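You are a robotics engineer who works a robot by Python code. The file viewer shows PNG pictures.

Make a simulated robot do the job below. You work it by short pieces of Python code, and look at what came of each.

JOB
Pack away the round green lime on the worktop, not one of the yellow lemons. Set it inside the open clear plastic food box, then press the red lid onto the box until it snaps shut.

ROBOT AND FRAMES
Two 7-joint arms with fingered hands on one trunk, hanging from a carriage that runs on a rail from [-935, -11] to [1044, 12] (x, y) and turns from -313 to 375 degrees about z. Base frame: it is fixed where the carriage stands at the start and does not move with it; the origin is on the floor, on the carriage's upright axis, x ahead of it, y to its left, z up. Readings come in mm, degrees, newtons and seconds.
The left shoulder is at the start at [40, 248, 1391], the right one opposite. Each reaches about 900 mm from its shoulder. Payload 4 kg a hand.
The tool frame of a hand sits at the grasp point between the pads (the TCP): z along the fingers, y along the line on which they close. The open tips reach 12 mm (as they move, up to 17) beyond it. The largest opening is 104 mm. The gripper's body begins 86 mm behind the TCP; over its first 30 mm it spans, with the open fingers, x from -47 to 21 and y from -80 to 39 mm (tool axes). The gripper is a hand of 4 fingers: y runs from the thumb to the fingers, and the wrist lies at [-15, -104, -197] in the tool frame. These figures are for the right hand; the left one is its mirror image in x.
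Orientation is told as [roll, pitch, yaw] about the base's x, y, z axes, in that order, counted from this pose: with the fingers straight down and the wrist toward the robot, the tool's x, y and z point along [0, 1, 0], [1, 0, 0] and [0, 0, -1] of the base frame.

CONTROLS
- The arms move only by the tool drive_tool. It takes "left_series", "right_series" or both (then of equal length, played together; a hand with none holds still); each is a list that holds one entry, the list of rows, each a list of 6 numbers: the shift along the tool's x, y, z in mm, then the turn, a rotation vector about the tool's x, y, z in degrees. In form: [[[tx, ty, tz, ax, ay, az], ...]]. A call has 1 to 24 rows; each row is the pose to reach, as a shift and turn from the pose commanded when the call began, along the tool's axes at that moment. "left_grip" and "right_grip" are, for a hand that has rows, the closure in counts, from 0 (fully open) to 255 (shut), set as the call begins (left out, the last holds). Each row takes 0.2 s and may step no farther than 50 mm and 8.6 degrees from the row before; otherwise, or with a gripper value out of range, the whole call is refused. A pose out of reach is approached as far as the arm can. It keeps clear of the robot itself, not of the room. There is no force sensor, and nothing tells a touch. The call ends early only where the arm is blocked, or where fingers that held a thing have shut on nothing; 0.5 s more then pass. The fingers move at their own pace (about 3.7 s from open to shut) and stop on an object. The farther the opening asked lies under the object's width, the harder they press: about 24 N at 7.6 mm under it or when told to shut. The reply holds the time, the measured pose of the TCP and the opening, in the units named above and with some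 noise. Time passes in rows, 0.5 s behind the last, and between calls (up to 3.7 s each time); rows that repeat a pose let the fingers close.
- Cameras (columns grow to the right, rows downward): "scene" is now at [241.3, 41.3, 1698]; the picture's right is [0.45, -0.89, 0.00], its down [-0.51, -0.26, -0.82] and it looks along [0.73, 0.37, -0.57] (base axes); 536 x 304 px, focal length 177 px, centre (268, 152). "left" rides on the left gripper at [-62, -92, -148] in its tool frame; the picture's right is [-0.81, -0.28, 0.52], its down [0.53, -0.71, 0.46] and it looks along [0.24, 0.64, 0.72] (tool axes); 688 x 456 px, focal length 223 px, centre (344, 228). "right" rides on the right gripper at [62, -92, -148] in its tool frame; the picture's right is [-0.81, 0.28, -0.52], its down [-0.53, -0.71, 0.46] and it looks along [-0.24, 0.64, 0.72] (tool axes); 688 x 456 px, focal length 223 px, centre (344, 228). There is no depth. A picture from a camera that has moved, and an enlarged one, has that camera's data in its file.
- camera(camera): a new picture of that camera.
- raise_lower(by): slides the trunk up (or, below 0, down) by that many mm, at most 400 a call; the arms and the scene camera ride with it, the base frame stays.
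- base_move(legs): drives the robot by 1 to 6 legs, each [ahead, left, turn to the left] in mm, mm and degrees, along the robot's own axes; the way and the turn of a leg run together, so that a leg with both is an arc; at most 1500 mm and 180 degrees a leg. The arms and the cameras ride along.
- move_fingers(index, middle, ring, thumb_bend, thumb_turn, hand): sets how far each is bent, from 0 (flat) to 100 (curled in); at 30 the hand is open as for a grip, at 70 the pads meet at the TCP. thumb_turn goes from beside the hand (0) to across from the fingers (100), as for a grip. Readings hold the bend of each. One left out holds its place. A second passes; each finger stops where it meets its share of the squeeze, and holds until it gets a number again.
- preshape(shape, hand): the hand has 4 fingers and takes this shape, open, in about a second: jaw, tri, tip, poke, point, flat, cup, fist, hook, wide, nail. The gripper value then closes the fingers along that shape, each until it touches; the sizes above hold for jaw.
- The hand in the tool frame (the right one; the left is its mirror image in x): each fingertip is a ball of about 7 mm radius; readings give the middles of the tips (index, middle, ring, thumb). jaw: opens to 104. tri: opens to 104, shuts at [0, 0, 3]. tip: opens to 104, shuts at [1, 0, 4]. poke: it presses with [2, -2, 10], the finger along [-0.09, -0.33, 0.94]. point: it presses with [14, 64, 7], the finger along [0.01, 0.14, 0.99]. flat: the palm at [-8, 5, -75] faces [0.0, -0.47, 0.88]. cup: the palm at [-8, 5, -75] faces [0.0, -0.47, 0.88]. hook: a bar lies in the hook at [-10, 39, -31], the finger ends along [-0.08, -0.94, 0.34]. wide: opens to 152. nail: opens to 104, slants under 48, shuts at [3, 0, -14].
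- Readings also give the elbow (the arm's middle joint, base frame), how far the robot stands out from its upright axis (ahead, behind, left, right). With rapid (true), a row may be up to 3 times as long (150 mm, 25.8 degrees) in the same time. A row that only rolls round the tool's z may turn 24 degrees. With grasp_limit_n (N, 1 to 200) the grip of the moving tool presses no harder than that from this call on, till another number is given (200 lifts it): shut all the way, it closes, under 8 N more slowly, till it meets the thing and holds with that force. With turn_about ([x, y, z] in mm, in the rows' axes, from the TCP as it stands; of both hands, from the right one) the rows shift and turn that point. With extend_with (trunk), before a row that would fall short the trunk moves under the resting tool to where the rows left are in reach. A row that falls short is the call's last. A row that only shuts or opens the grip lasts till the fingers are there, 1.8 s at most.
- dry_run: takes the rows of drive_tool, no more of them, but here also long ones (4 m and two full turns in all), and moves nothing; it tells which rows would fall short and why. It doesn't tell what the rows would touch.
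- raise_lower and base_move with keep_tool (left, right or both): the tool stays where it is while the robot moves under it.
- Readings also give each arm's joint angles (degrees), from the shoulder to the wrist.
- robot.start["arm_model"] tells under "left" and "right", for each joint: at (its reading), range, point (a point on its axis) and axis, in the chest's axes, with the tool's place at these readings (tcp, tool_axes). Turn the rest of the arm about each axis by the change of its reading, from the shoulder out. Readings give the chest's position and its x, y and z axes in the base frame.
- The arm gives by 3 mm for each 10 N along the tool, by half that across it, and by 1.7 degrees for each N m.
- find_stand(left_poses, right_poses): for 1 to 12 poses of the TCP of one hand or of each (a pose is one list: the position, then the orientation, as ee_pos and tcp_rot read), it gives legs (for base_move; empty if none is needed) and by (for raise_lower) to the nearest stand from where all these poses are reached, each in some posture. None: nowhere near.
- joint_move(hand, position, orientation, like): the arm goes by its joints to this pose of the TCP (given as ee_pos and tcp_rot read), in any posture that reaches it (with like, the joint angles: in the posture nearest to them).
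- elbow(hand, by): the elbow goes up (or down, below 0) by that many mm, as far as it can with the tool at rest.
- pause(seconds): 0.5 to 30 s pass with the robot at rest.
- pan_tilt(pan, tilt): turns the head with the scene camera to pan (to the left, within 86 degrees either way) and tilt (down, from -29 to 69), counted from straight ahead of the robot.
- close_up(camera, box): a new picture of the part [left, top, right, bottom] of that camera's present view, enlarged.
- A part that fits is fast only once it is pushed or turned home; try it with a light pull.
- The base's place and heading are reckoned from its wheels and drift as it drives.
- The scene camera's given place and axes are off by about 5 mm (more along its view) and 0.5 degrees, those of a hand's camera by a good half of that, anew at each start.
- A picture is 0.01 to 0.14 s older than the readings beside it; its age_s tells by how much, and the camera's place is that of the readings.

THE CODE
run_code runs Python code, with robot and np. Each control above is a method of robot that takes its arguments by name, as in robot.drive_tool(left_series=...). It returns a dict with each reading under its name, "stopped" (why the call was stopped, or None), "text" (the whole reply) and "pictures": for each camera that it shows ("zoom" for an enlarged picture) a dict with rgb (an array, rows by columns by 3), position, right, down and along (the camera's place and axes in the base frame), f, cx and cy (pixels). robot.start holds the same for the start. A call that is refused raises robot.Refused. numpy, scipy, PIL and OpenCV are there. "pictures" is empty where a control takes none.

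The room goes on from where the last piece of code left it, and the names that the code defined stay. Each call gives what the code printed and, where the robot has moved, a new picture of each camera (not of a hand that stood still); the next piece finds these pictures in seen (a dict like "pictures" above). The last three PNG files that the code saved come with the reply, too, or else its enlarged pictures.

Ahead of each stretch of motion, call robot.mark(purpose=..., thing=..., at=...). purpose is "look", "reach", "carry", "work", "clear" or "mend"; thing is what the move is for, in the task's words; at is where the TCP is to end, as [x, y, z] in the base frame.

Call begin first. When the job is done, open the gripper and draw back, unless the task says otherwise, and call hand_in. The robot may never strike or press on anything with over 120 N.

Request:
begin()

```text
The code runs in /workdir/runs/start0.
clock: 0.0
left_ee_pos: [359.1, 521.4, 1125.4]
left_tcp_rot: [0.0, 0.0, 0.1]
left_grip_width: 103.9
left_shape: jaw
left_bend: [30.0, 30.0, 30.0, 30.0, 97.0]
left_fingertips: [[-6.1, 57.6, 3.5], [11.5, 59.3, 3.3], [28.0, 60.1, 0.7], [-0.6, -58.9, 2.2]]
left_joint angles: [-35.3, 43.1, 50.1, 125.3, 62.9, -76.1, -3.8]
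left_elbow: [-71.6, 486.4, 1198.3]
right_ee_pos: [312.9, 60.4, 1114.7]
right_tcp_rot: [0.0, -0.1, 0.0]
right_grip_width: 103.5
right_shape: jaw
right_bend: [30.0, 30.0, 30.0, 30.0, 97.0]
right_fingertips: [[6.5, 57.6, 3.2], [-10.9, 58.0, 3.9], [-28.4, 58.8, -0.3], [0.1, -58.9, 2.2]]
right_joint angles: [3.2, -7.9, -59.6, 129.1, -35.4, -112.2, 38.5]
right_elbow: [74.5, -178.4, 1072.9]
trunk travel left (down, up): [-513.0, 250.0]
robot x, y, heading: [2.2, 1.1, -0.0]
stands out: [436.0, 143.0, 587.0, 312.0]
chest position: [-0.3, -0.9, 1391.3]
chest axes: [[1.0, 0.0, 0.0], [0.0, 1.0, 0.0], [0.0, 0.0, 1.0]]
head pan, tilt: [26.9, 34.7]
at 0 s; pictures: scene, right, left
```

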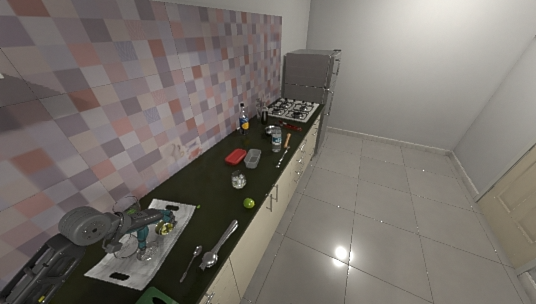

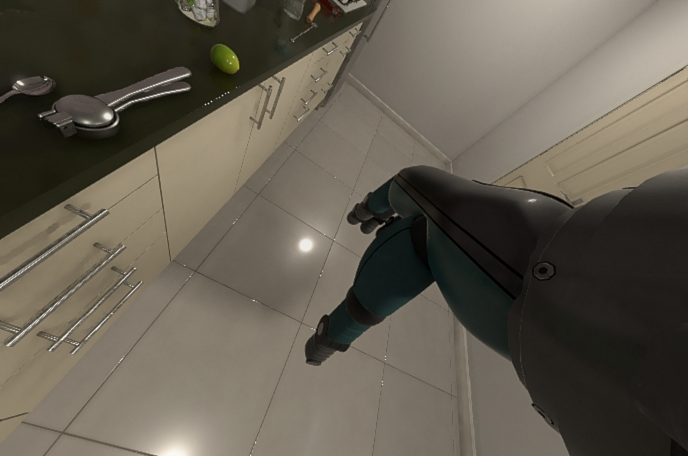

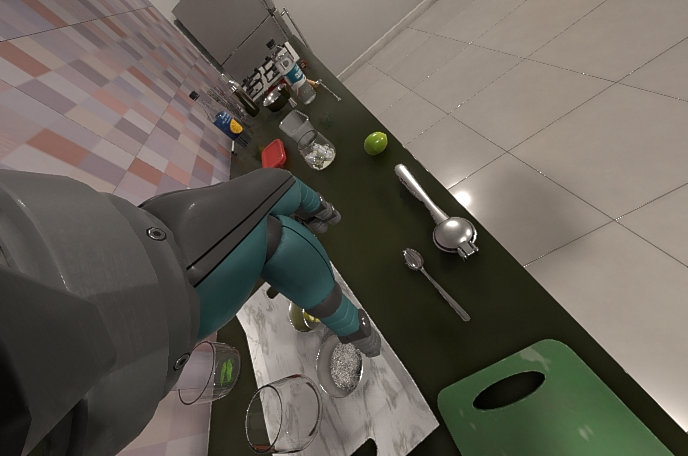

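```python
print(robot.start.keys())
for k,v in robot.start['pictures'].items():
    print(k, {a:b for a,b in v.items() if a!='rgb'})
print(robot.start['arm_model'])
from PIL import Image
z1=robot.close_up(camera='scene', box=[210,130,300,215])
Image.fromarray(z1['pictures']['zoom']['rgb']).save('a.png')
print({a:b for a,b in z1['pictures']['zoom'].items() if a!='rgb'}, z1['pictures']['zoom']['rgb'].shape)
z2=robot.close_up(camera='left', box=[245,90,405,200])
Image.fromarray(z2['pictures']['zoom']['rgb']).save('b.png')
z3=robot.close_up(camera='scene', box=[80,180,260,304])
Image.fromarray(z3['pictures']['zoom']['rgb']).save('c.png')
```

```text
dict_keys(['stopped', 'text', 'clock', 'left_ee_pos', 'left_tcp_rot', 'left_grip_width', 'left_shape', 'left_bend', 'left_fingertips', 'left_joint angles', 'left_elbow', 'right_ee_pos', 'right_tcp_rot', 'right_grip_width', 'right_shape', 'right_bend', 'right_fingertips', 'right_joint angles', 'right_elbow', 'trunk travel left (down, up)', 'robot x, y, heading', 'stands out', 'chest position', 'chest axes', 'head pan, tilt', 'pictures', 'arm_model'])
scene {'position': array([ 241.3,   41.3, 1698. ]), 'right': array([ 0.4532, -0.8914,  0.    ]), 'down': array([-0.5073, -0.2579, -0.8223]), 'along': array([ 0.733 ,  0.3726, -0.5691]), 'f': 177.3, 'cx': 268.0, 'cy': 152.0, 'age_s': 0.02}
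right {'position': array([ 220.9,  122.9, 1263.1]), 'right': array([ 0.2743, -0.8105,  0.5175]), 'down': array([-0.7134, -0.5323, -0.4558]), 'along': array([ 0.6449, -0.2442, -0.7242]), 'f': 222.7, 'cx': 344.0, 'cy': 228.0, 'age_s': 0.028}
left {'position': array([ 266.6,  458.8, 1272.9]), 'right': array([-0.2759, -0.8109, -0.516 ]), 'down': array([-0.7135,  0.5326, -0.4554]), 'along': array([ 0.6441,  0.2425, -0.7255]), 'f': 222.7, 'cx': 344.0, 'cy': 228.0, 'age_s': 0.028}
{'left': {'at': [-35.28, 43.05, 50.11, 125.28, 62.9, -76.11, -3.75], 'range': [[-66.0, 170.0], [-23.0, 147.0], [-147.0, 147.0], [2.0, 144.0], [-164.0, 164.0], [-115.0, 115.0], [-172.0, 172.0]], 'point': [[40.0, 176.5, 0.0], [40.0, 248.3, 0.0], [-1.1, 314.7, -58.0], [-71.5, 487.0, -191.8], [35.8, 521.3, -161.7], [255.3, 536.4, -68.2], [288.4, 536.4, -112.1]], 'axis': [[0.0, -1.0, 0.0], [0.8163, 0.0, -0.5776], [0.422, -0.6827, 0.5965], [0.3736, -0.4686, -0.8005], [-0.9181, -0.0634, -0.3913], [0.0522, -0.9979, 0.0393], [-0.6018, 0.0, 0.7986]], 'slides': [False, False, False, False, False, False, False], 'tcp': [359.7, 521.4, -265.4], 'tool_axes': [[0.0001, 1.0, 0.0], [1.0, -0.0001, 0.0], [0.0, 0.0, -1.0]]}, 'right': {'at': [3.2, -7.86, -59.57, 129.14, -35.45, -112.16, 38.47], 'range': [[-66.0, 170.0], [-23.0, 147.0], [-147.0, 147.0], [2.0, 144.0], [-164.0, 164.0], [-115.0, 115.0], [-172.0, 172.0]], 'point': [[40.0, -176.5, 0.0], [40.0, -248.3, 0.0], [45.4, -235.0, -96.3], [73.3, -177.6, -316.4], [123.9, -93.0, -254.2], [208.1, 44.8, -77.9], [241.2, 44.8, -121.9]], 'axis': [[0.0, -1.0, 0.0], [-0.9984, 0.0, -0.0558], [0.0553, 0.1368, -0.9891], [0.8647, -0.5018, -0.021], [0.3523, 0.5762, 0.7375], [0.4969, -0.7829, 0.3743], [0.6017, 0.0, -0.7987]], 'slides': [False, False, False, False, False, False, False],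 'tcp': [312.5, 59.8, -275.2], 'tool_axes': [[0.0001, 1.0, 0.0], [1.0, -0.0001, -0.0002], [-0.0002, 0.0, -1.0]]}}
{'position': array([ 241.3,   41.3, 1698. ]), 'right': array([ 0.4532, -0.8914,  0.    ]), 'down': array([-0.5073, -0.2579, -0.8223]), 'along': array([ 0.733 ,  0.3726, -0.5691]), 'f': 634.2, 'cx': 314.5, 'cy': 78.7, 'age_s': 0.02} (304, 536, 3)
at 0 s; pictures: a.png, b.png, c.png
```

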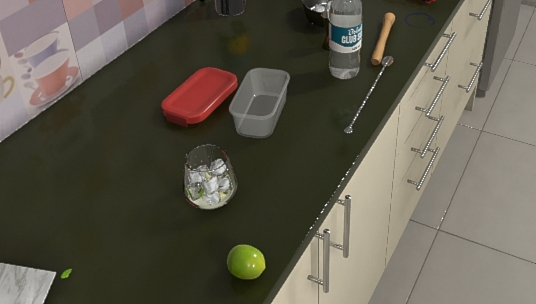

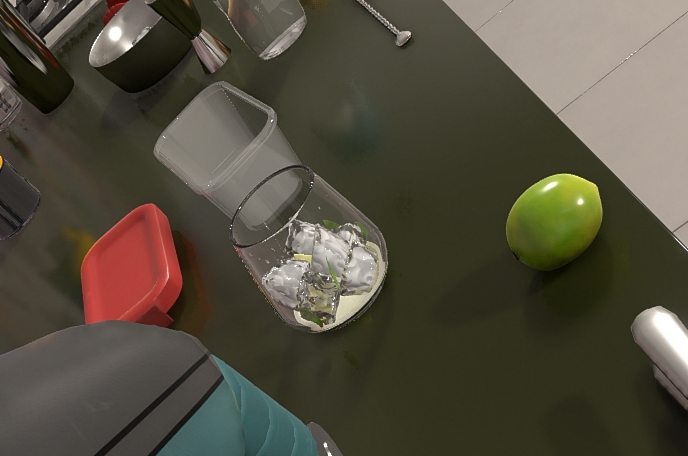

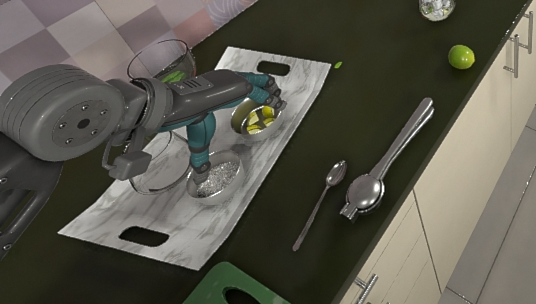

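```python
from scipy.spatial.transform import Rotation as Rot
def ray(p,u,v):
    d=p['along']+p['right']*(u-p['cx'])/p['f']+p['down']*(v-p['cy'])/p['f']
    return np.array(p['position'],float), d/np.linalg.norm(d)
def tri(*rs):
    A=np.zeros((3,3));b=np.zeros(3)
    for o,d in rs:
        M=np.eye(3)-np.outer(d,d);A+=M;b+=M@o
    x=np.linalg.solve(A,b)
    return x,[round(float(np.linalg.norm(np.cross(x-o,d))),1) for o,d in rs]
def onz(p,u,v,z):
    o,d=ray(p,u,v);return o+d*(z-o[2])/d[2]
def proj(p,X):
    X=np.array(X,float)-p['position']
    return np.stack([p['cx']+p['f']*(X@p['right'])/(X@p['along']),p['cy']+p['f']*(X@p['down'])/(X@p['along'])],-1)
def zoom(cam,box,name=None,sc=1):
    p=robot.close_up(camera=cam,box=[int(round(b)) for b in box])['pictures']['zoom']
    if name:
        im=Image.fromarray(p['rgb'])
        if sc!=1: im=im.resize((int(im.width*sc),int(im.height*sc)),Image.LANCZOS)
        im.save(name)
    return p
np.set_printoptions(precision=1,suppress=True)
S=z1['pictures']['zoom'];L=z2['pictures']['zoom'];R=robot.start['pictures']['right']
print(tri(ray(S,246,262),ray(L,554,221),ray(R,225,58)))
print(tri(ray(S,348,130),ray(L,403,38)))
S0=robot.start['pictures']['scene']
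pa=zoom('scene',[218,140,274,172],'a.png',2)
pb=zoom('left',[255,105,345,175],'b.png',1.5)
pc=zoom('right',[170,0,310,90],'c.png',1.5)
```

```text
(array([748.1, 418.6, 932.3]), [4.5, 2.8, 4.9])
(array([1132.3,  420. ,  906.2]), [0.8, 0.8])
at 0 s; pictures: a.png, b.png, c.png
```

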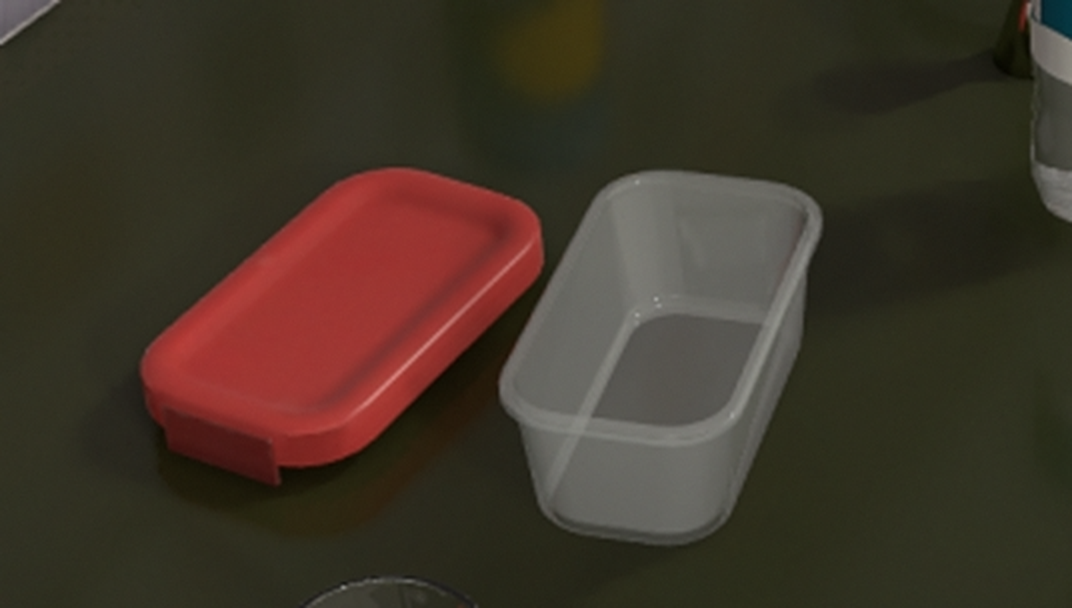

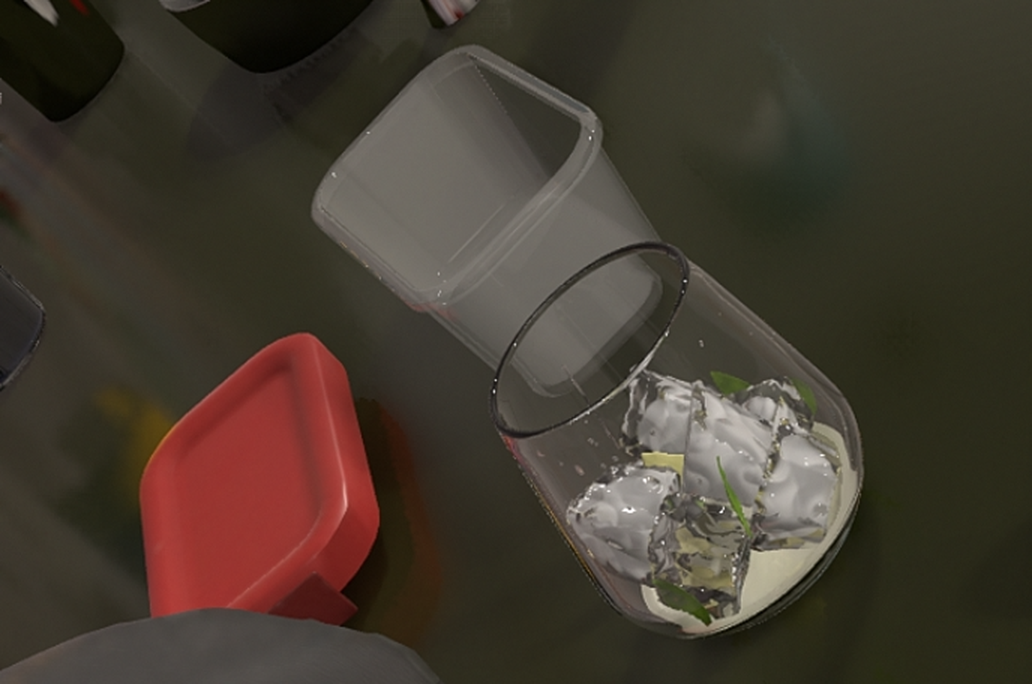

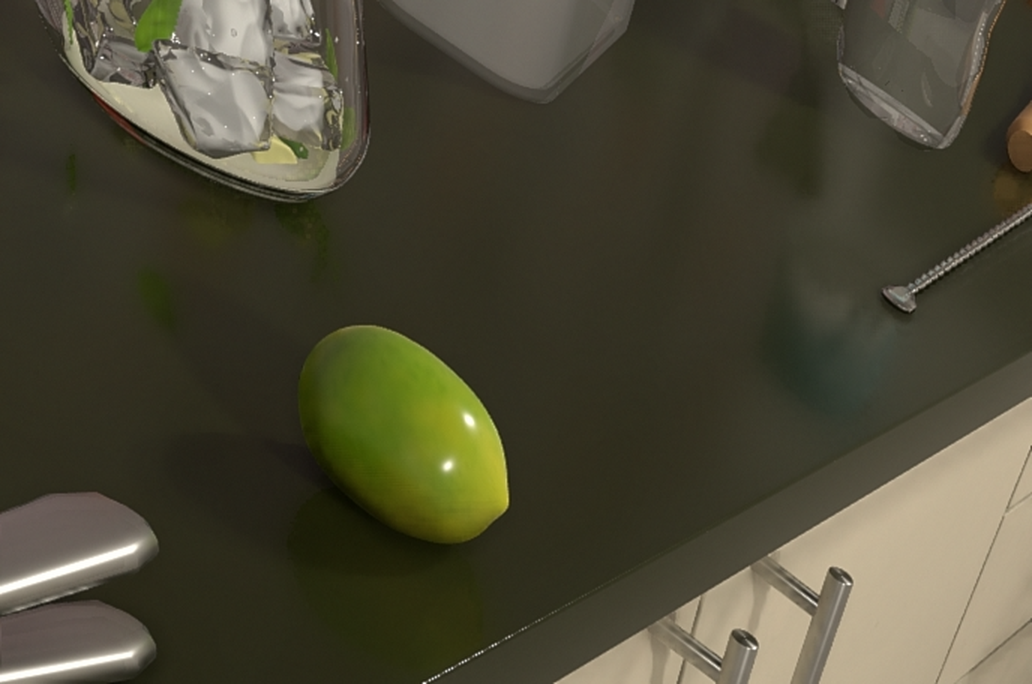

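```python
def P(p,sc,u,v): return ray(p,u/sc,v/sc)
print('tab corner',tri(P(pa,2,279,484),P(pb,1.5,357,609)))
print('tab top',tri(P(pa,2,274,441),P(pb,1.5,317,571)))
for z in (965,975,985):
    print(z,[onz(pa,u/2,v/2,z) for u,v in [(625,165),(835,190),(735,452),(485,408)]])
print('bottom',[onz(pa,u/2,v/2,905) for u,v in [(645,305),(535,525),(715,552)]])
print('lid',[onz(pa,u/2,v/2,930) for u,v in [(375,155),(560,210),(325,445),(120,380)]])
print('glass',onz(S,210,190,905), tri(ray(S,207,160),P(pb,1.5,590,340)))
print('soda',onz(S,344,70,905))
print('edge',onz(S,265,304,905),onz(S,460,0,905))
print('wall',onz(S,0,143,905),onz(S,185,10,905))
p=zoom('scene',[215,85,325,160],'a.png',2)
p=zoom('scene',[0,150,230,304],'b.png',2)
```

```text
tab corner (array([1005.7,  714.8,  898.7]), [0.6, 0.6])
tab top (array([1005.8,  714.4,  919.4]), [0.7, 0.7])
965 [array([1165.6,  656.1,  965. ]), array([1187.6,  574.2,  965. ]), array([1028.4,  527.1,  965. ]), array([1009.9,  618.7,  965. ])]
975 [array([1153. ,  647.8,  975. ]), array([1174.7,  566.9,  975. ]), array([1017.7,  520.5,  975. ]), array([999.4, 610.8, 975. ])]
985 [array([1140.4,  639.4,  985. ]), array([1161.8,  559.7,  985. ]), array([1006.9,  513.8,  985. ]), array([988.9, 603. , 985. ])]
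bottom [array([1158.3,  646.2,  905. ]), array([1022.4,  610.8,  905. ]), array([1039.1,  544.2,  905. ])]
lid [array([1169.3,  781.6,  930. ]), array([1169.8,  691.7,  930. ]), array([1001.5,  686.3,  930. ]), array([998.8, 778.2, 930. ])]
glass [874.1 568.4 905. ] (array([864.1, 558.9, 988.6]), [1.3, 1.3])
soda [1323.2  517.1  905. ]
edge [717.7 364.1 905. ] [1769.3  381.   905. ]
wall [796.5 999.6 905. ] [1390.1 1003.7  905. ]
at 0 s; pictures: a.png, b.png
```

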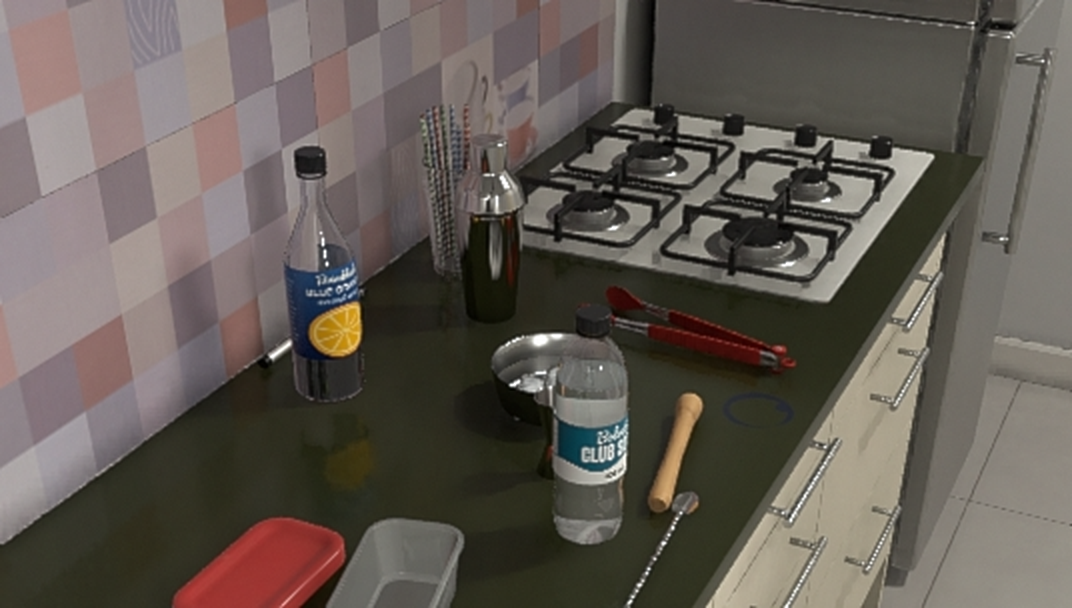

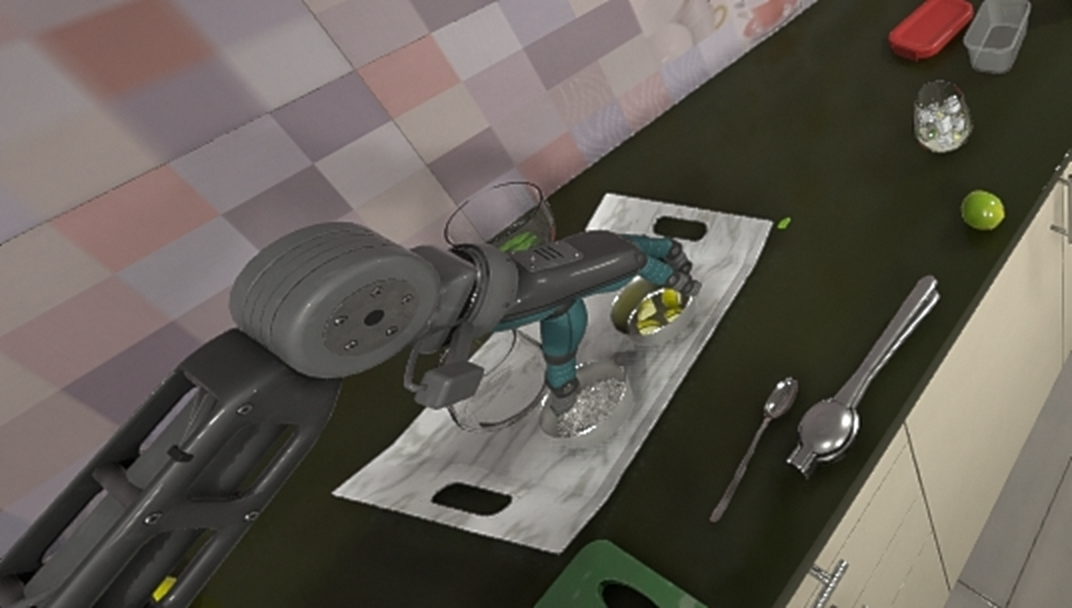

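```python
import cv2
from scipy.optimize import least_squares
def zoom_at(cam,full,X,half,name=None,sc=1):
    u,v=proj(full,X); h,w=full['rgb'].shape[:2]
    hw=half; hh=half*h/w
    l=min(max(0,u-hw),w-2*hw); t=min(max(0,v-hh),h-2*hh)
    return zoom(cam,[l,t,l+2*hw,t+2*hh],name,sc)
def lime_contour(p,X):
    im=cv2.GaussianBlur(p['rgb'],(0,0),1.0).astype(int)
    m=((im[...,1]-im[...,2]>24)&(im[...,1]>im[...,0]-8)).astype(np.uint8)
    m=cv2.morphologyEx(m,cv2.MORPH_OPEN,np.ones((3,3),np.uint8))
    cs,_=cv2.findContours(m,cv2.RETR_EXTERNAL,cv2.CHAIN_APPROX_NONE)
    c=max(cs,key=cv2.contourArea)
    return c[:,0,:].astype(float)+0.5
def fit_lime(views,x0):
    def res(x):
        c=x[:3];a,b,th=x[3:6]
        Rm=Rot.from_euler('z',th,degrees=True).as_matrix()
        T=np.diag([1/a,1/b,1/b])@Rm.T
        out=[]
        for i,(p,ct) in enumerate(views):
            off=x[6+3*i:9+3*i]
            o=T@(p['position']+off-c)
            D=np.array([ray(p,*q)[1] for q in ct[::4]])@T.T
            D/=np.linalg.norm(D,axis=1)[:,None]
            out+=list((np.linalg.norm(np.cross(D,o),axis=1)-1)*b)
            out+=list(off/5*0.5)
        return np.array(out)
    r=least_squares(res,list(x0)+[0]*3*len(views),loss='soft_l1',f_scale=0.5)
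    return r.x, np.sqrt(np.mean(r.fun**2))
lime=np.array([748,419,932.])
F=robot.start['pictures']
vs=[];ims=[]
for cam,half in (('scene',30),('left',40),('right',45)):
    p=zoom_at(cam,F[cam],lime,half)
    ct=lime_contour(p,lime); vs.append((p,ct))
    im=p['rgb'].copy()
    for q in ct[::3].astype(int): im[q[1],q[0]]=(255,0,0)
    ims.append(cv2.resize(im,(int(im.shape[1]*456/im.shape[0]),456)))
Image.fromarray(np.hstack(ims)).save('a.png')
print(fit_lime(vs,[748,419,932,32,27,90]))
r=robot.find_stand(left_poses=[[748,419,930,0,0,0],[748,419,1050,0,0,0],[1095,594,935,0,0,14],[1085,735,912,0,0,90],[1095,594,960,0,0,104]])
print(r['text'])
```

```text
(array([726.9, 409.1, 946.8,  29.1,  23.7,  88.3,   1. ,  12.8, -24.2,
        -5.1,  -9.8,   6.4,   3. ,  -0.2,   1. ]), np.float64(0.4506345254892133))
legs: [[754.3, 8.9, 0.0]]
by: 0.0
at 0 s; pictures: scene
```

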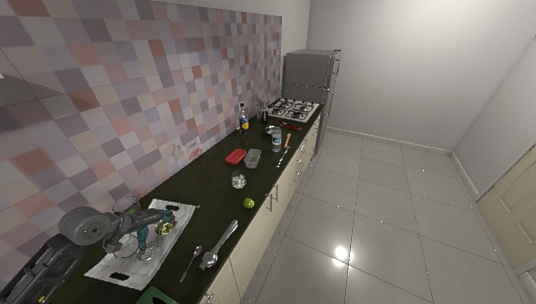

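View /workdir/runs/start0/a.png

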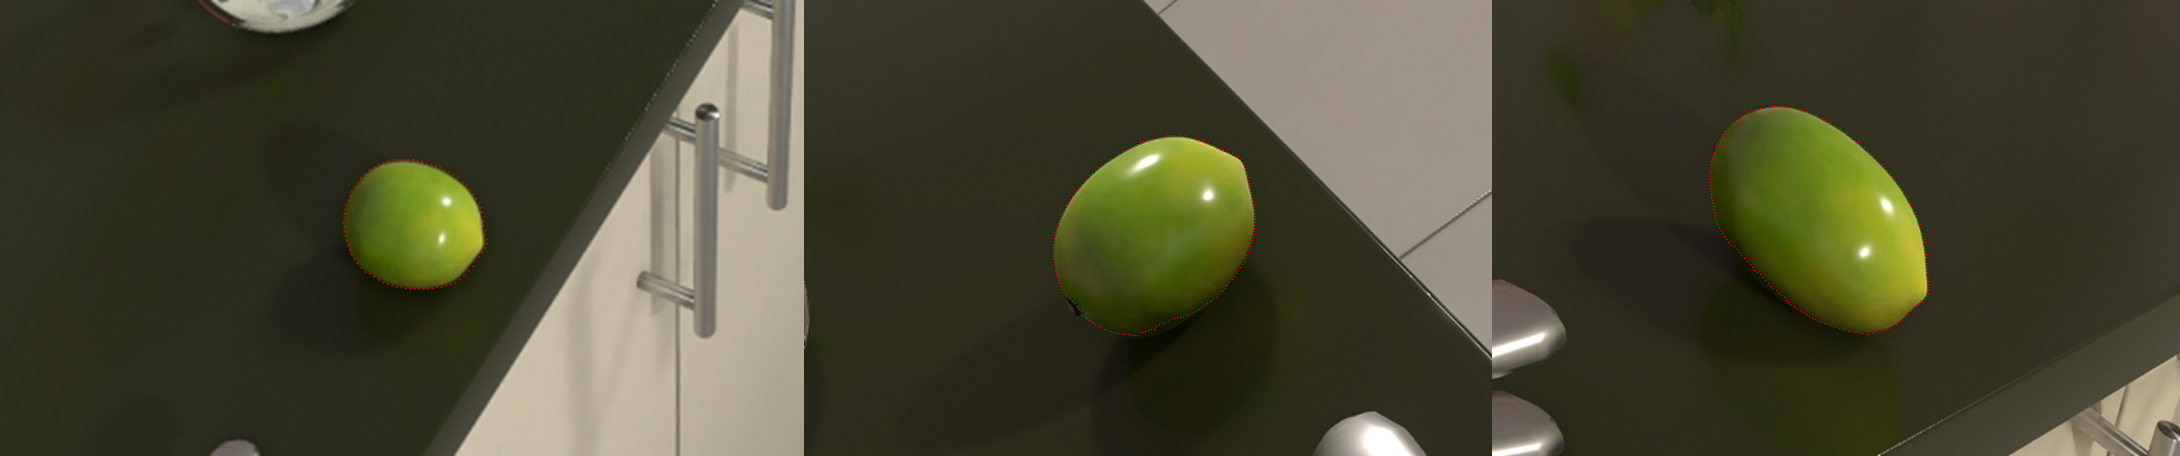

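```python
AM=robot.start['arm_model']
R0=np.array([[0,1,0],[1,0,0],[0,0,-1.]]).T
def Rrpy(rpy): return Rot.from_euler('xyz',rpy,degrees=True).as_matrix()@R0
def rpyR(Rm): return Rot.from_matrix(Rm@R0.T).as_euler('xyz',degrees=True)
def fk(hand,q):
    m=AM[hand];Rm=np.eye(3);t=np.zeros(3);pts=[]
    for i in range(7):
        p=np.array(m['point'][i]);a=np.array(m['axis'][i]);a=a/np.linalg.norm(a)
        pts.append(Rm@p+t)
        Ri=Rot.from_rotvec(a*np.radians(q[i]-m['at'][i])).as_matrix()
        t=t+Rm@(p-Ri@p);Rm=Rm@Ri
    return Rm@np.array(m['tcp'])+t,Rm@np.array(m['tool_axes']).T,np.array(pts)
def ik(hand,stand,pos,rpy,q0=None):
    X,Y,H,Z=stand
    Rb=Rot.from_euler('z',H,degrees=True).as_matrix()
    pt=Rb.T@(np.array(pos,float)-[X,Y,Z]);Rt=Rb.T@Rrpy(rpy)
    rg=np.array(AM[hand]['range']);mid=rg.mean(1);hw=(rg[:,1]-rg[:,0])/2
    def res(q):
        p,Rm,_=fk(hand,q)
        return np.r_[p-pt,Rot.from_matrix(Rm@Rt.T).as_rotvec()*300,2*((q-mid)/hw)**4]
    r=least_squares(res,AM[hand]['at'] if q0 is None else q0,bounds=(rg[:,0],rg[:,1]),max_nfev=80)
    p,Rm,pts=fk(hand,r.x)
    return r.x,np.linalg.norm(r.fun[:6]),np.min(hw-abs(r.x-mid)),Rb@pts[3]+[X,Y,Z]
poses=[[748,419,1060,0,0,0],[748,419,925,0,0,0],[1095,594,1050,0,0,14],[1095,594,930,0,0,14],[1085,735,912,0,0,90],[1095,594,960,0,0,104]]
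for st in [(450,5,0,1391),(650,8,0,1391),(750,8,0,1391),(650,8,25,1391),(750,8,30,1391),(850,9,45,1391),(900,9,60,1391),(950,9,60,1391),(1000,9,75,1391)]:
    print(st);q=None
    for ps in poses:
        q,e,mg,el=ik('left',st,ps[:3],ps[3:],q)
        print('   ',q,round(e,1),round(mg),el)
```

```text
(450, 5, 0, 1391)
    [-34.9  12.6  40.3 143.3  42.5 -80.6 -11.8] 0.0 1 [ 330.7  343.7 1121.5]
    [-37.3   5.8  30.4 126.8  36.  -60.5 -23.2] 0.0 17 [ 316.5  301.6 1119.4]
    [ 39.4  50.9 -22.8  60.1  50.3 -56.7   4.7] 0.0 58 [ 647.8  497.3 1243.6]
    [ 40.4  42.7 -28.5  41.1  53.8 -41.   -4. ] 0.0 39 [ 671.6  462.6 1219.4]
    [ 57.1  32.9 -23.5  10.5   0.4 -51.5  79.1] 59.7 8 [ 739.7  419.  1263. ]
    [ 64.   22.8 -31.9  10.5   1.5 -73.4  97.2] 17.2 9 [ 776.   363.8 1280.6]
(650, 8, 0, 1391)
    [-57.3 -18.5  68.  144.   78.9 -76.2 -53.5] 33.9 0 [ 429.7  180.5 1210.1]
    [-62.4 -17.1  45.3 133.3  65.2 -54.  -59.4] 0.0 4 [ 419.7  181.5 1225.1]
    [-16.9  46.3  30.  103.7  47.4 -67.4   4.4] 0.0 40 [ 653.6  501.4 1179.3]
    [-10.4  31.7  26.4  91.5  38.4 -58.4  -8.8] 0.0 53 [ 668.4  438.4 1121.6]
    [ 22.8  17.5  44.1  65.  -30.6 -66.8  47.9] 0.0 41 [ 827.5  374.5 1120.2]
    [ 20.5   1.3  36.2  87.6 -44.8 -88.4  62.3] 0.0 24 [ 826.8  281.6 1096.3]
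(750, 8, 0, 1391)
    [-66.  -23.   75.6 140.8  90.8 -79.  -63.3] 36.3 0 [ 509.7  157.  1257.8]
    [-66.  -23.   54.7 125.7  82.1 -60.4 -78.6] 15.5 0 [ 515.5  152.7 1249.3]
    [-24.7  28.2  47.7 116.3  46.6 -76.4  -9.5] 0.0 28 [ 694.   429.6 1132.2]
    [-19.8  17.3  42.9 104.   39.7 -64.7 -22.5] 0.0 40 [ 708.2  373.  1097.9]
    [  4.4  16.3  46.8  83.4 -17.6 -71.2  45.1] 0.0 39 [ 834.2  368.9 1088.4]
    [  4.1   0.4  37.8 106.  -35.6 -91.7  59.1] 0.0 23 [ 837.5  277.2 1069.3]
(650, 8, 25, 1391)
    [-42.9  19.1  36.  144.   58.8 -77.1 -28.2] 27.7 0 [ 360.3  282.6 1153.8]
    [-43.6   4.1  25.2 132.1  45.5 -64.7 -45.9] 0.0 12 [ 382.5  197.1 1138.2]
    [ 49.1  52.2 -53.   83.2  57.2 -53.6  15.1] 0.0 61 [ 639.8  543.4 1261.9]
    [ 38.9  42.7 -48.3  69.8  51.4 -43.1   8.1] 0.0 66 [ 654.4  508.  1205.9]
    [ 62.   17.  -61.1  11.6  25.6 -52.9  77.9] 1.6 10 [ 812.8  434.4 1254.7]
    [ 67.3  29.6 -88.8  57.7  43.5 -85.7 116.1] 0.0 29 [ 773.7  486.9 1276.8]
(750, 8, 30, 1391)
    [-47.7   7.1  48.8 144.   70.6 -83.8 -48.2] 28.7 0 [ 436.3  186.6 1161.3]
    [-48.5  -2.4  35.  132.4  56.5 -69.9 -63. ] 0.0 12 [ 462.1  133.4 1156.9]
    [ 34.   56.9 -39.2  96.8  55.8 -56.5  12.4] 0.0 47 [ 640.8  533.1 1243.8]
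    [ 30.6  51.2 -47.   84.5  51.6 -42.2  10. ] 0.0 60 [ 654.3  514.9 1211.5]
    [ 48.4  37.  -59.   54.   23.2 -66.5  85.6] 0.0 49 [ 760.8  501.9 1220.3]
    [ 66.7  40.5 -92.   79.4  42.2 -88.6 122.2] 0.0 26 [ 778.7  527.3 1284.2]
(850, 9, 45, 1391)
    [-44.9  12.8  47.3 144.   73.5 -89.7 -54.3] 2.8 0 [ 491.2  134.3 1155.9]
    [-43.4   4.8  35.  127.9  61.2 -78.6 -71.6] 0.0 16 [ 527.6  101.2 1139.8]
    [ 37.   48.4 -42.   98.   57.  -60.    2.5] 0.0 46 [ 652.   485.9 1220.5]
    [ 33.9  44.6 -51.   85.6  54.7 -44.6  -1.1] 0.0 58 [ 662.7  471.1 1196.2]
    [ 48.5  29.5 -59.4  57.   19.  -65.4  79.3] 0.0 50 [ 769.6  473.3 1206.9]
    [ 64.3  34.7 -90.4  84.6  35.9 -89.3 117.2] 0.0 26 [ 771.   506.6 1267.5]
(900, 9, 60, 1391)
    [-38.6  33.8  34.7 137.3  77.9 -84.6 -51.5] 0.0 7 [ 464.8  141.9 1172.2]
    [-36.3  23.9  22.2 121.8  65.7 -76.3 -68.3] 0.0 22 [ 507.2  109.  1138.7]
    [ 40.3  29.6 -40.6  89.4  53.7 -67.5 -11.3] 0.0 47 [ 684.8  418.1 1183.4]
    [ 40.8  30.4 -55.3  76.6  58.1 -48.3 -14.5] 0.0 53 [ 684.1  415.9 1180.8]
    [ 56.7  13.  -69.4  41.9  22.5 -57.7  73.2] 0.0 36 [ 803.7  428.8 1222.7]
    [ 65.1  21.4 -91.6  78.   33.1 -86.1 109.7] 0.0 29 [ 769.   458.4 1258.1]
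(950, 9, 60, 1391)
    [-41.8  29.7  43.4 134.7  82.3 -89.2 -59.8] 0.0 9 [ 517.8  115.  1173.8]
    [-38.4  21.1  30.3 119.5  69.6 -80.9 -76. ] 0.0 25 [ 559.5   91.8 1141.6]
    [ 40.4  41.  -45.1  96.   61.2 -62.7  -9.5] 0.0 48 [ 676.9  425.6 1207.7]
    [ 37.3  38.2 -54.3  83.5  61.  -47.3 -15.5] 0.0 60 [ 687.1  412.5 1186.8]
    [ 50.2  22.2 -62.4  55.6  18.6 -61.2  71.5] 0.0 45 [ 794.5  431.1 1203.2]
    [ 63.7  30.3 -91.3  87.8  31.7 -86.7 110.7] 0.0 28 [ 768.8  465.6 1259.4]
(1000, 9, 75, 1391)
    [-30.9  54.8  24.8 124.3  91.3 -78.9 -60.7] 0.0 20 [ 490.   117.9 1225.3]
    [-27.3  55.7   3.8 110.1  87.4 -62.5 -73. ] 0.0 34 [ 496.1  127.4 1215.9]
    [ 57.6  32.  -66.1  85.2  72.7 -56.8 -17. ] 0.0 55 [ 692.8  393.1 1245.8]
    [ 45.5  24.7 -61.3  72.   67.5 -49.6 -28.8] 0.0 48 [ 722.2  361.5 1187.1]
    [ 59.3   4.6 -75.5  36.   27.6 -50.4  64.4] 0.0 28 [ 847.7  385.2 1231.2]
    [ 61.3  18.  -88.2  80.5  26.8 -83.2  99.7] 0.0 32 [ 774.2  400.2 1239.1]
at 0 s; pictures: none, as the robot has not moved
```

```python
robot.mark(purpose='reach',thing='green lime',at=[748,419,928])
r=robot.base_move(legs=[[350,4,0]])
print(r['text'])
last=r
```

```text
clock: 3.3
left_ee_pos: [704.3, 526.1, 1125.3]
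left_tcp_rot: [0.0, 0.0, 0.2]
left_grip_width: 103.9
left_shape: jaw
left_bend: [30.0, 30.0, 30.0, 30.0, 97.0]
left_fingertips: [[-6.1, 57.6, 3.5], [11.5, 59.3, 3.3], [28.0, 60.1, 0.7], [-0.6, -58.9, 2.2]]
left_joint angles: [-35.3, 43.1, 50.1, 125.3, 62.9, -76.1, -3.8]
left_elbow: [275.3, 491.1, 1200.7]
right_ee_pos: [658.6, 64.9, 1116.1]
right_tcp_rot: [0.0, -0.1, 0.1]
right_grip_width: 103.5
right_shape: jaw
right_bend: [30.0, 30.0, 30.0, 30.0, 97.0]
right_fingertips: [[6.5, 57.6, 3.2], [-10.9, 58.0, 3.9], [-28.4, 58.8, -0.3], [0.1, -58.9, 2.2]]
right_joint angles: [8.4, -4.9, -61.3, 129.1, -30.3, -115.2, 43.6]
right_elbow: [446.5, -190.0, 1073.0]
trunk travel left (down, up): [-513.0, 250.0]
robot x, y, heading: [347.4, 3.1, 0.2]
stands out: [436.0, 143.0, 587.0, 311.0]
chest position: [347.0, 4.9, 1390.2]
chest axes: [[1.0, 0.0015, 0.0001], [-0.0015, 1.0, -0.0001], [-0.0001, 0.0001, 1.0]]
head pan, tilt: [26.9, 34.7]
at 3 s; pictures: scene, right, left
```

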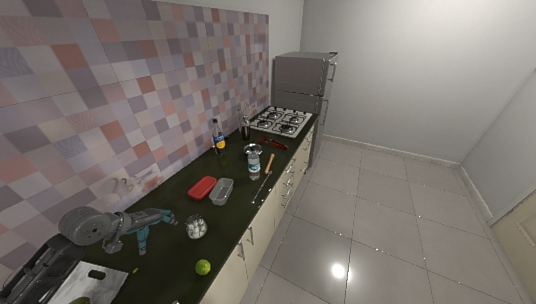

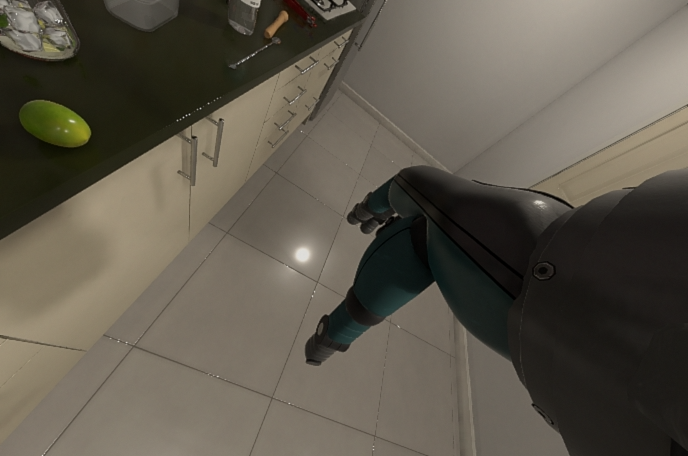

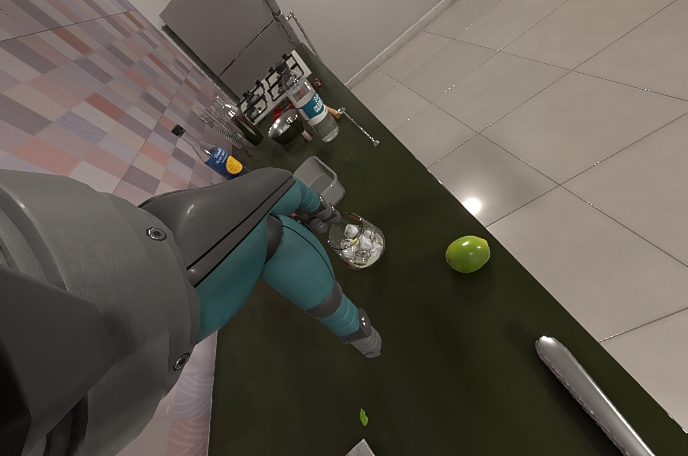

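```python
F1=dict(seen)
vs1=[];ims=[]
for cam,half in (('scene',30),('left',50),('right',55)):
    p=zoom_at(cam,F1[cam],lime,half)
    ct=lime_contour(p,lime); vs1.append((p,ct))
    im=p['rgb'].copy()
    for q in ct[::3].astype(int): im[q[1],q[0]]=(255,0,0)
    ims.append(cv2.resize(im,(int(im.shape[1]*456/im.shape[0]),456)))
Image.fromarray(np.hstack(ims)).save('a.png')
def cone(p,ct):
    D=np.array([ray(p,*q)[1] for q in ct]);m=D.mean(0);m/=np.linalg.norm(m)
    e1=np.cross(m,[0,0,1]);e1/=np.linalg.norm(e1);e2=np.cross(m,e1)
    uv=np.c_[D@e1,D@e2]/(D@m)[:,None]*1000
    (cx,cy),(a,b),an=cv2.fitEllipse(uv.astype(np.float32))
    d=m+e1*cx/1000+e2*cy/1000
    return (p['position'],d/np.linalg.norm(d)),a/1000,b/1000
cs=[cone(*v) for v in vs+vs1]
for sel in ([0,1,2,3,4,5],[3,4,5],[4,5],[1,4],[0,3]):
    print(sel,tri(*[cs[i][0] for i in sel]))
X=tri(*[c[0] for c in cs[3:]])[0]
for c in cs: d=np.linalg.norm(X-c[0][0]);print(round(c[1]*d,1),round(c[2]*d,1))
pS1=zoom_at('scene',F1['scene'],[1090,655,940],36,'b.png',2.5)
pL1=zoom_at('left',F1['left'],[1090,594,940],55,'c.png',1.5)
```

```text
[0, 1, 2, 3, 4, 5] (array([746.6, 418.2, 931.8]), [5.8, 1.6, 3.4, 5.9, 2.4, 6.3])
[3, 4, 5] (array([746.1, 418.8, 931. ]), [6.7, 1.7, 5.6])
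[4, 5] (array([741.3, 419.2, 935.3]), [1.3, 1.3])
[1, 4] (array([744.1, 418.1, 931.7]), [0.4, 0.4])
[0, 3] (array([751.9, 415.3, 931.9]), [0.0, 0.0])
50.3 59.4
48.8 59.7
49.1 59.0
49.7 58.7
51.0 59.4
50.3 57.0
at 3 s; pictures: b.png, c.png
```

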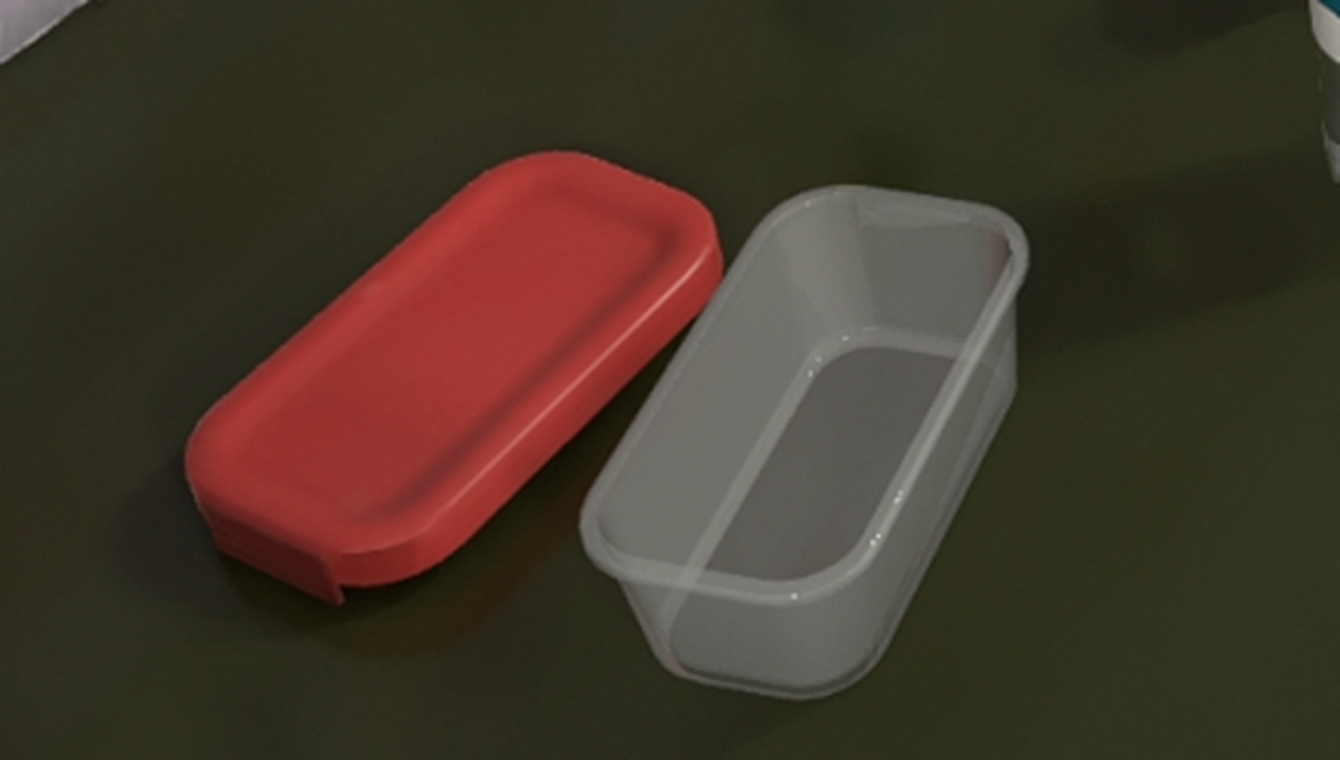

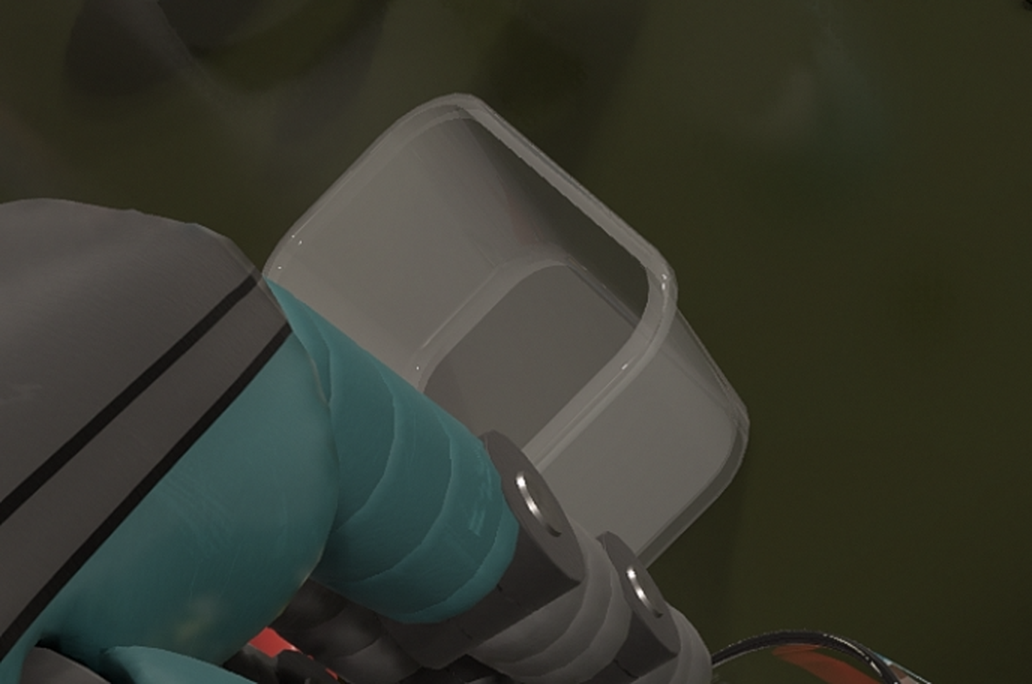

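```python
print('squeezer tip',onz(F1['left'],537,340,930),onz(F1['left'],537,340,950))
from scipy.interpolate import PchipInterpolator
from scipy.spatial.transform import Slerp
def rows_for(hand,wps,n,ease=True,start=None):
    """wps: list of [x,y,z,r,p,y]; smooth path from the present pose"""
    s=list(last[hand+'_ee_pos'])+list(last[hand+'_tcp_rot']) if start is None else list(start)
    W=np.array([s]+[list(w) for w in wps],float)
    d=np.r_[0,np.cumsum(np.maximum(np.linalg.norm(np.diff(W[:,:3],axis=0),axis=1),3*np.linalg.norm(np.diff(W[:,3:],axis=0),axis=1))+1e-6)]
    f=PchipInterpolator(d/d[-1],W)
    t=np.arange(1,n+1)/n
    if ease: t=0.35*t+0.65*(3*t**2-2*t**3)
    Rs=Rrpy(W[0,3:]);rows=[]
    for w in f(t):
        rows.append([float(x) for x in np.r_[Rs.T@(w[:3]-W[0,:3]),Rot.from_matrix(Rs.T@Rrpy(w[3:])).as_rotvec(degrees=True)]])
    return rows
def show(r,hand='left'):
    print('stopped',r['stopped'],'t',r['clock'])
    for k in ('_ee_pos','_tcp_rot','_grip_width','_shape','_bend','_fingertips','_joint angles','_elbow'): print(k,r.get(hand+k))
    print(r.get('chest position'),r.get('robot x, y, heading'))
def go(wps,n,grip=None,hand='left',ease=True,start=None,**kw):
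    global last
    a={hand+'_series':[rows_for(hand,wps,n,ease,start)]}
    if grip is not None: a[hand+'_grip']=int(grip)
    last=robot.drive_tool(**a,**kw);show(last,hand);return last
def grip(g,n=1,hand='left',**kw):
    global last
    last=robot.drive_tool(**{hand+'_series':[[[0]*6]*n],hand+'_grip':int(g)},**kw);show(last,hand);return last
wp=[[744,417,990,0,0,0]]
print(robot.dry_run(left_series=[rows_for('left',wp+[[744,417,934,0,0,0]],10)])['text'])
robot.mark(purpose='reach',thing='green lime',at=[744,417,934])
last=robot.preshape(shape='tri',hand='left');show(last)
go([[738,432,1050,0,0,0]]+wp,8,grip=45)
```

```text
squeezer tip [624.3 417.6 930. ] [623.6 420.3 950. ]
every row is in reach
left fingertips at the last pose, as now bent (base frame): [[802.0, 411.0, 931.0], [803.0, 428.0, 930.0], [804.0, 445.0, 934.0], [685.0, 417.0, 932.0]]
stopped None t 4.2
_ee_pos [704.6, 526.2, 1125.3]
_tcp_rot [0.0, 0.0, 0.2]
_grip_width 102.1
_shape tri
_bend [31.0, 30.0, 93.0, 30.0, 97.0]
_fingertips [[-7.5, 56.8, 3.7], [8.8, 58.8, 3.7], [25.0, -8.4, -52.1], [-0.6, -58.9, 2.2]]
_joint angles [-35.3, 43.0, 50.1, 125.3, 62.9, -76.1, -3.7]
_elbow [275.3, 491.1, 1200.7]
[347.4, 5.0, 1390.2] [347.9, 3.1, 0.2]
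stopped None t 6.3
_ee_pos [746.1, 417.0, 989.9]
_tcp_rot [0.0, 0.0, 0.2]
_grip_width 84.1
_shape tri
_bend [37.0, 37.0, 95.0, 38.0, 98.0]
_fingertips [[-8.9, 49.7, 4.5], [8.1, 49.7, 4.1], [25.0, -6.9, -55.8], [-0.6, -50.4, 3.4]]
_joint angles [-29.5, 39.8, 17.9, 123.9, 37.0, -60.7, 10.6]
_elbow [288.8, 469.3, 1164.1]
[347.4, 5.0, 1390.2] [347.9, 3.1, 0.2]
at 6 s; pictures: scene, left
```

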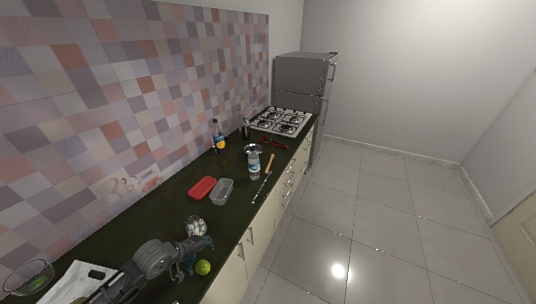

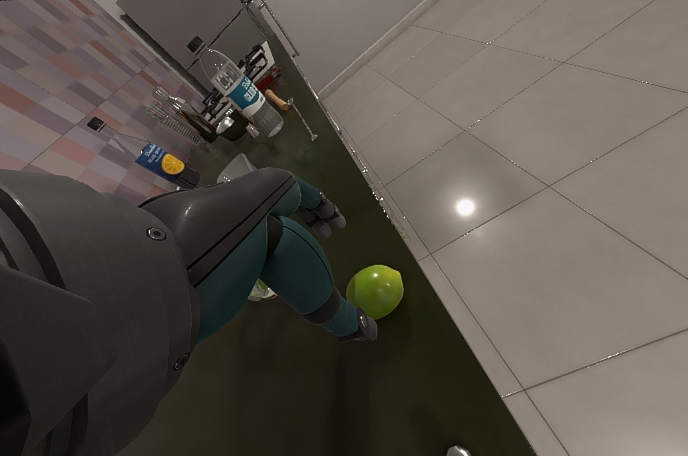

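```python
F2=dict(seen)
p=zoom_at('left',F2['left'],lime,70,'a.png')
ct=lime_contour(p,lime)
hull=cv2.convexHull(ct.astype(np.float32))
keep=np.array([abs(cv2.pointPolygonTest(hull,(float(a),float(b)),True))<1.2 for a,b in ct])
c2=cone(p,ct[keep])
print(tri(c2[0],cs[4][0]),tri(c2[0],cs[4][0],cs[1][0],cs[5][0]))
o,d=c2[0];print(o+d*(931-o[2])/d[2], c2[1:],o+d*50/c2[1])
p=zoom_at('scene',F2['scene'],[744,418,970],45,'b.png',2)
```

```text
(array([748.8, 416.4, 915. ]), [1.6, 1.6]) (array([741. , 416.9, 933.8]), [5.7, 2.8, 1.1, 2.8])
[740.4 411.9 931. ] (0.2273125762939453, 0.29578155517578125) [736.3 409.1 940.8]
at 6 s; pictures: a.png, b.png
```

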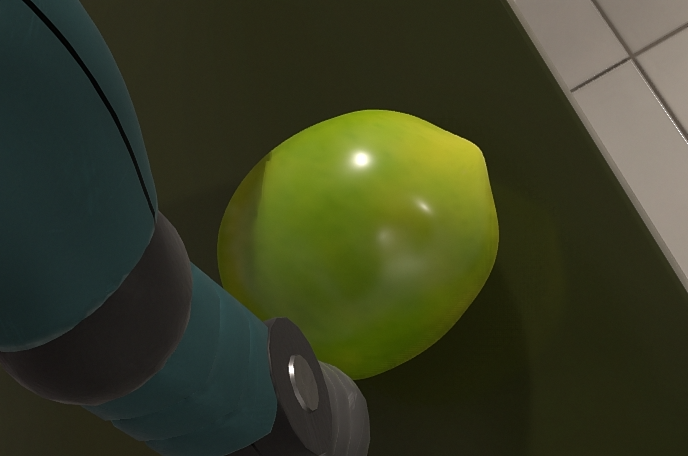

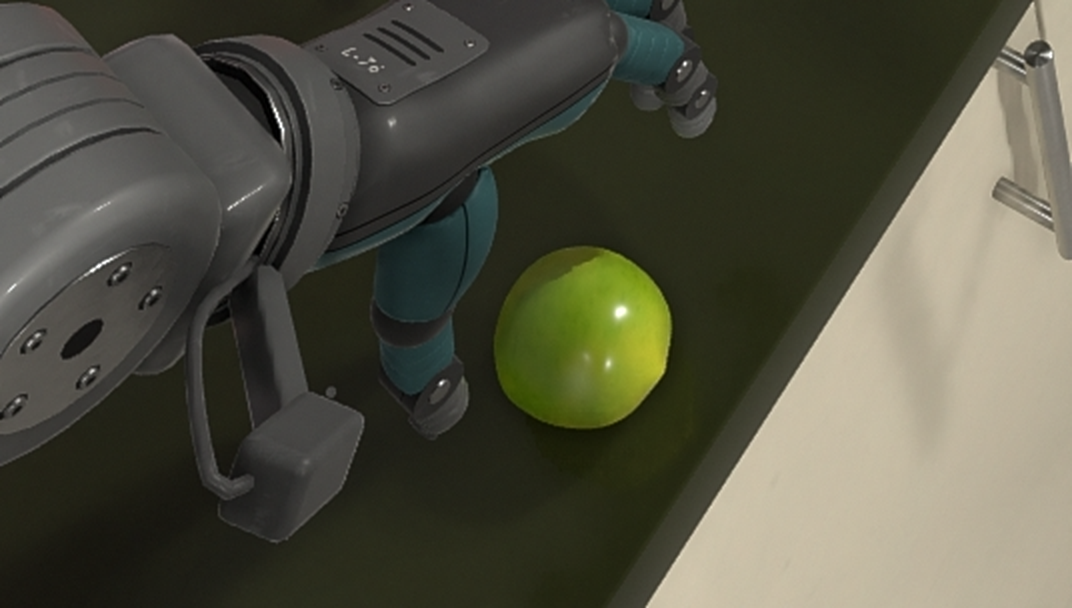

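```python
def tips(r,hand='left'):
    return np.array(r[hand+'_ee_pos'])+np.array(r[hand+'_fingertips'])@Rrpy(r[hand+'_tcp_rot']).T
T=tips(last);print(T)
print(proj(p,T)*2)
print(onz(p,692/2,118/2,T[0,2]),onz(p,648/2,92/2,T[1,2]),onz(p,446/2,413/2,T[3,2]),onz(p,583/2,338/2,928))
pl=zoom_at('left',F2['left'],lime,70)
ct=lime_contour(pl,lime)
k=~((ct[:,0]<365)&(ct[:,1]>265))
c2=cone(pl,ct[k]);o,d=c2[0];print(o+d*(928-o[2])/d[2], c2[1:],o+d*50/c2[1])
print(tri(c2[0],cs[4][0]),tri(c2[0],cs[4][0],cs[1][0]))
im=pl['rgb'].copy()
for q in ct[k][::3].astype(int): im[q[1],q[0]]=(255,0,0)
for q in proj(pl,T): cv2.circle(im,tuple(int(a) for a in q),3,(255,255,0),-1)
Image.fromarray(im).save('a.png')
```

```text
[[ 795.8  408.3  985.4]
 [ 795.8  425.3  985.8]
 [ 739.1  442.  1045.7]
 [ 695.7  416.2  986.5]]
[[663.  142.2]
 [623.2 117.7]
 [406.2 161.4]
 [405.3 438.8]]
[806.2 405.1 985.4] [805.9 423.8 985.8] [706.  410.6 986.5] [752.3 417.1 928. ]
[744.9 413.6 928. ] (0.2085285949707031, 0.28068338012695315) [746.4 414.7 924.4]
(array([749.4, 416.6, 917.6]), [0.1, 0.1]) (array([745.9, 416.4, 928.3]), [2.9, 1.6, 2.1])
at 6 s; pictures: a.png
```

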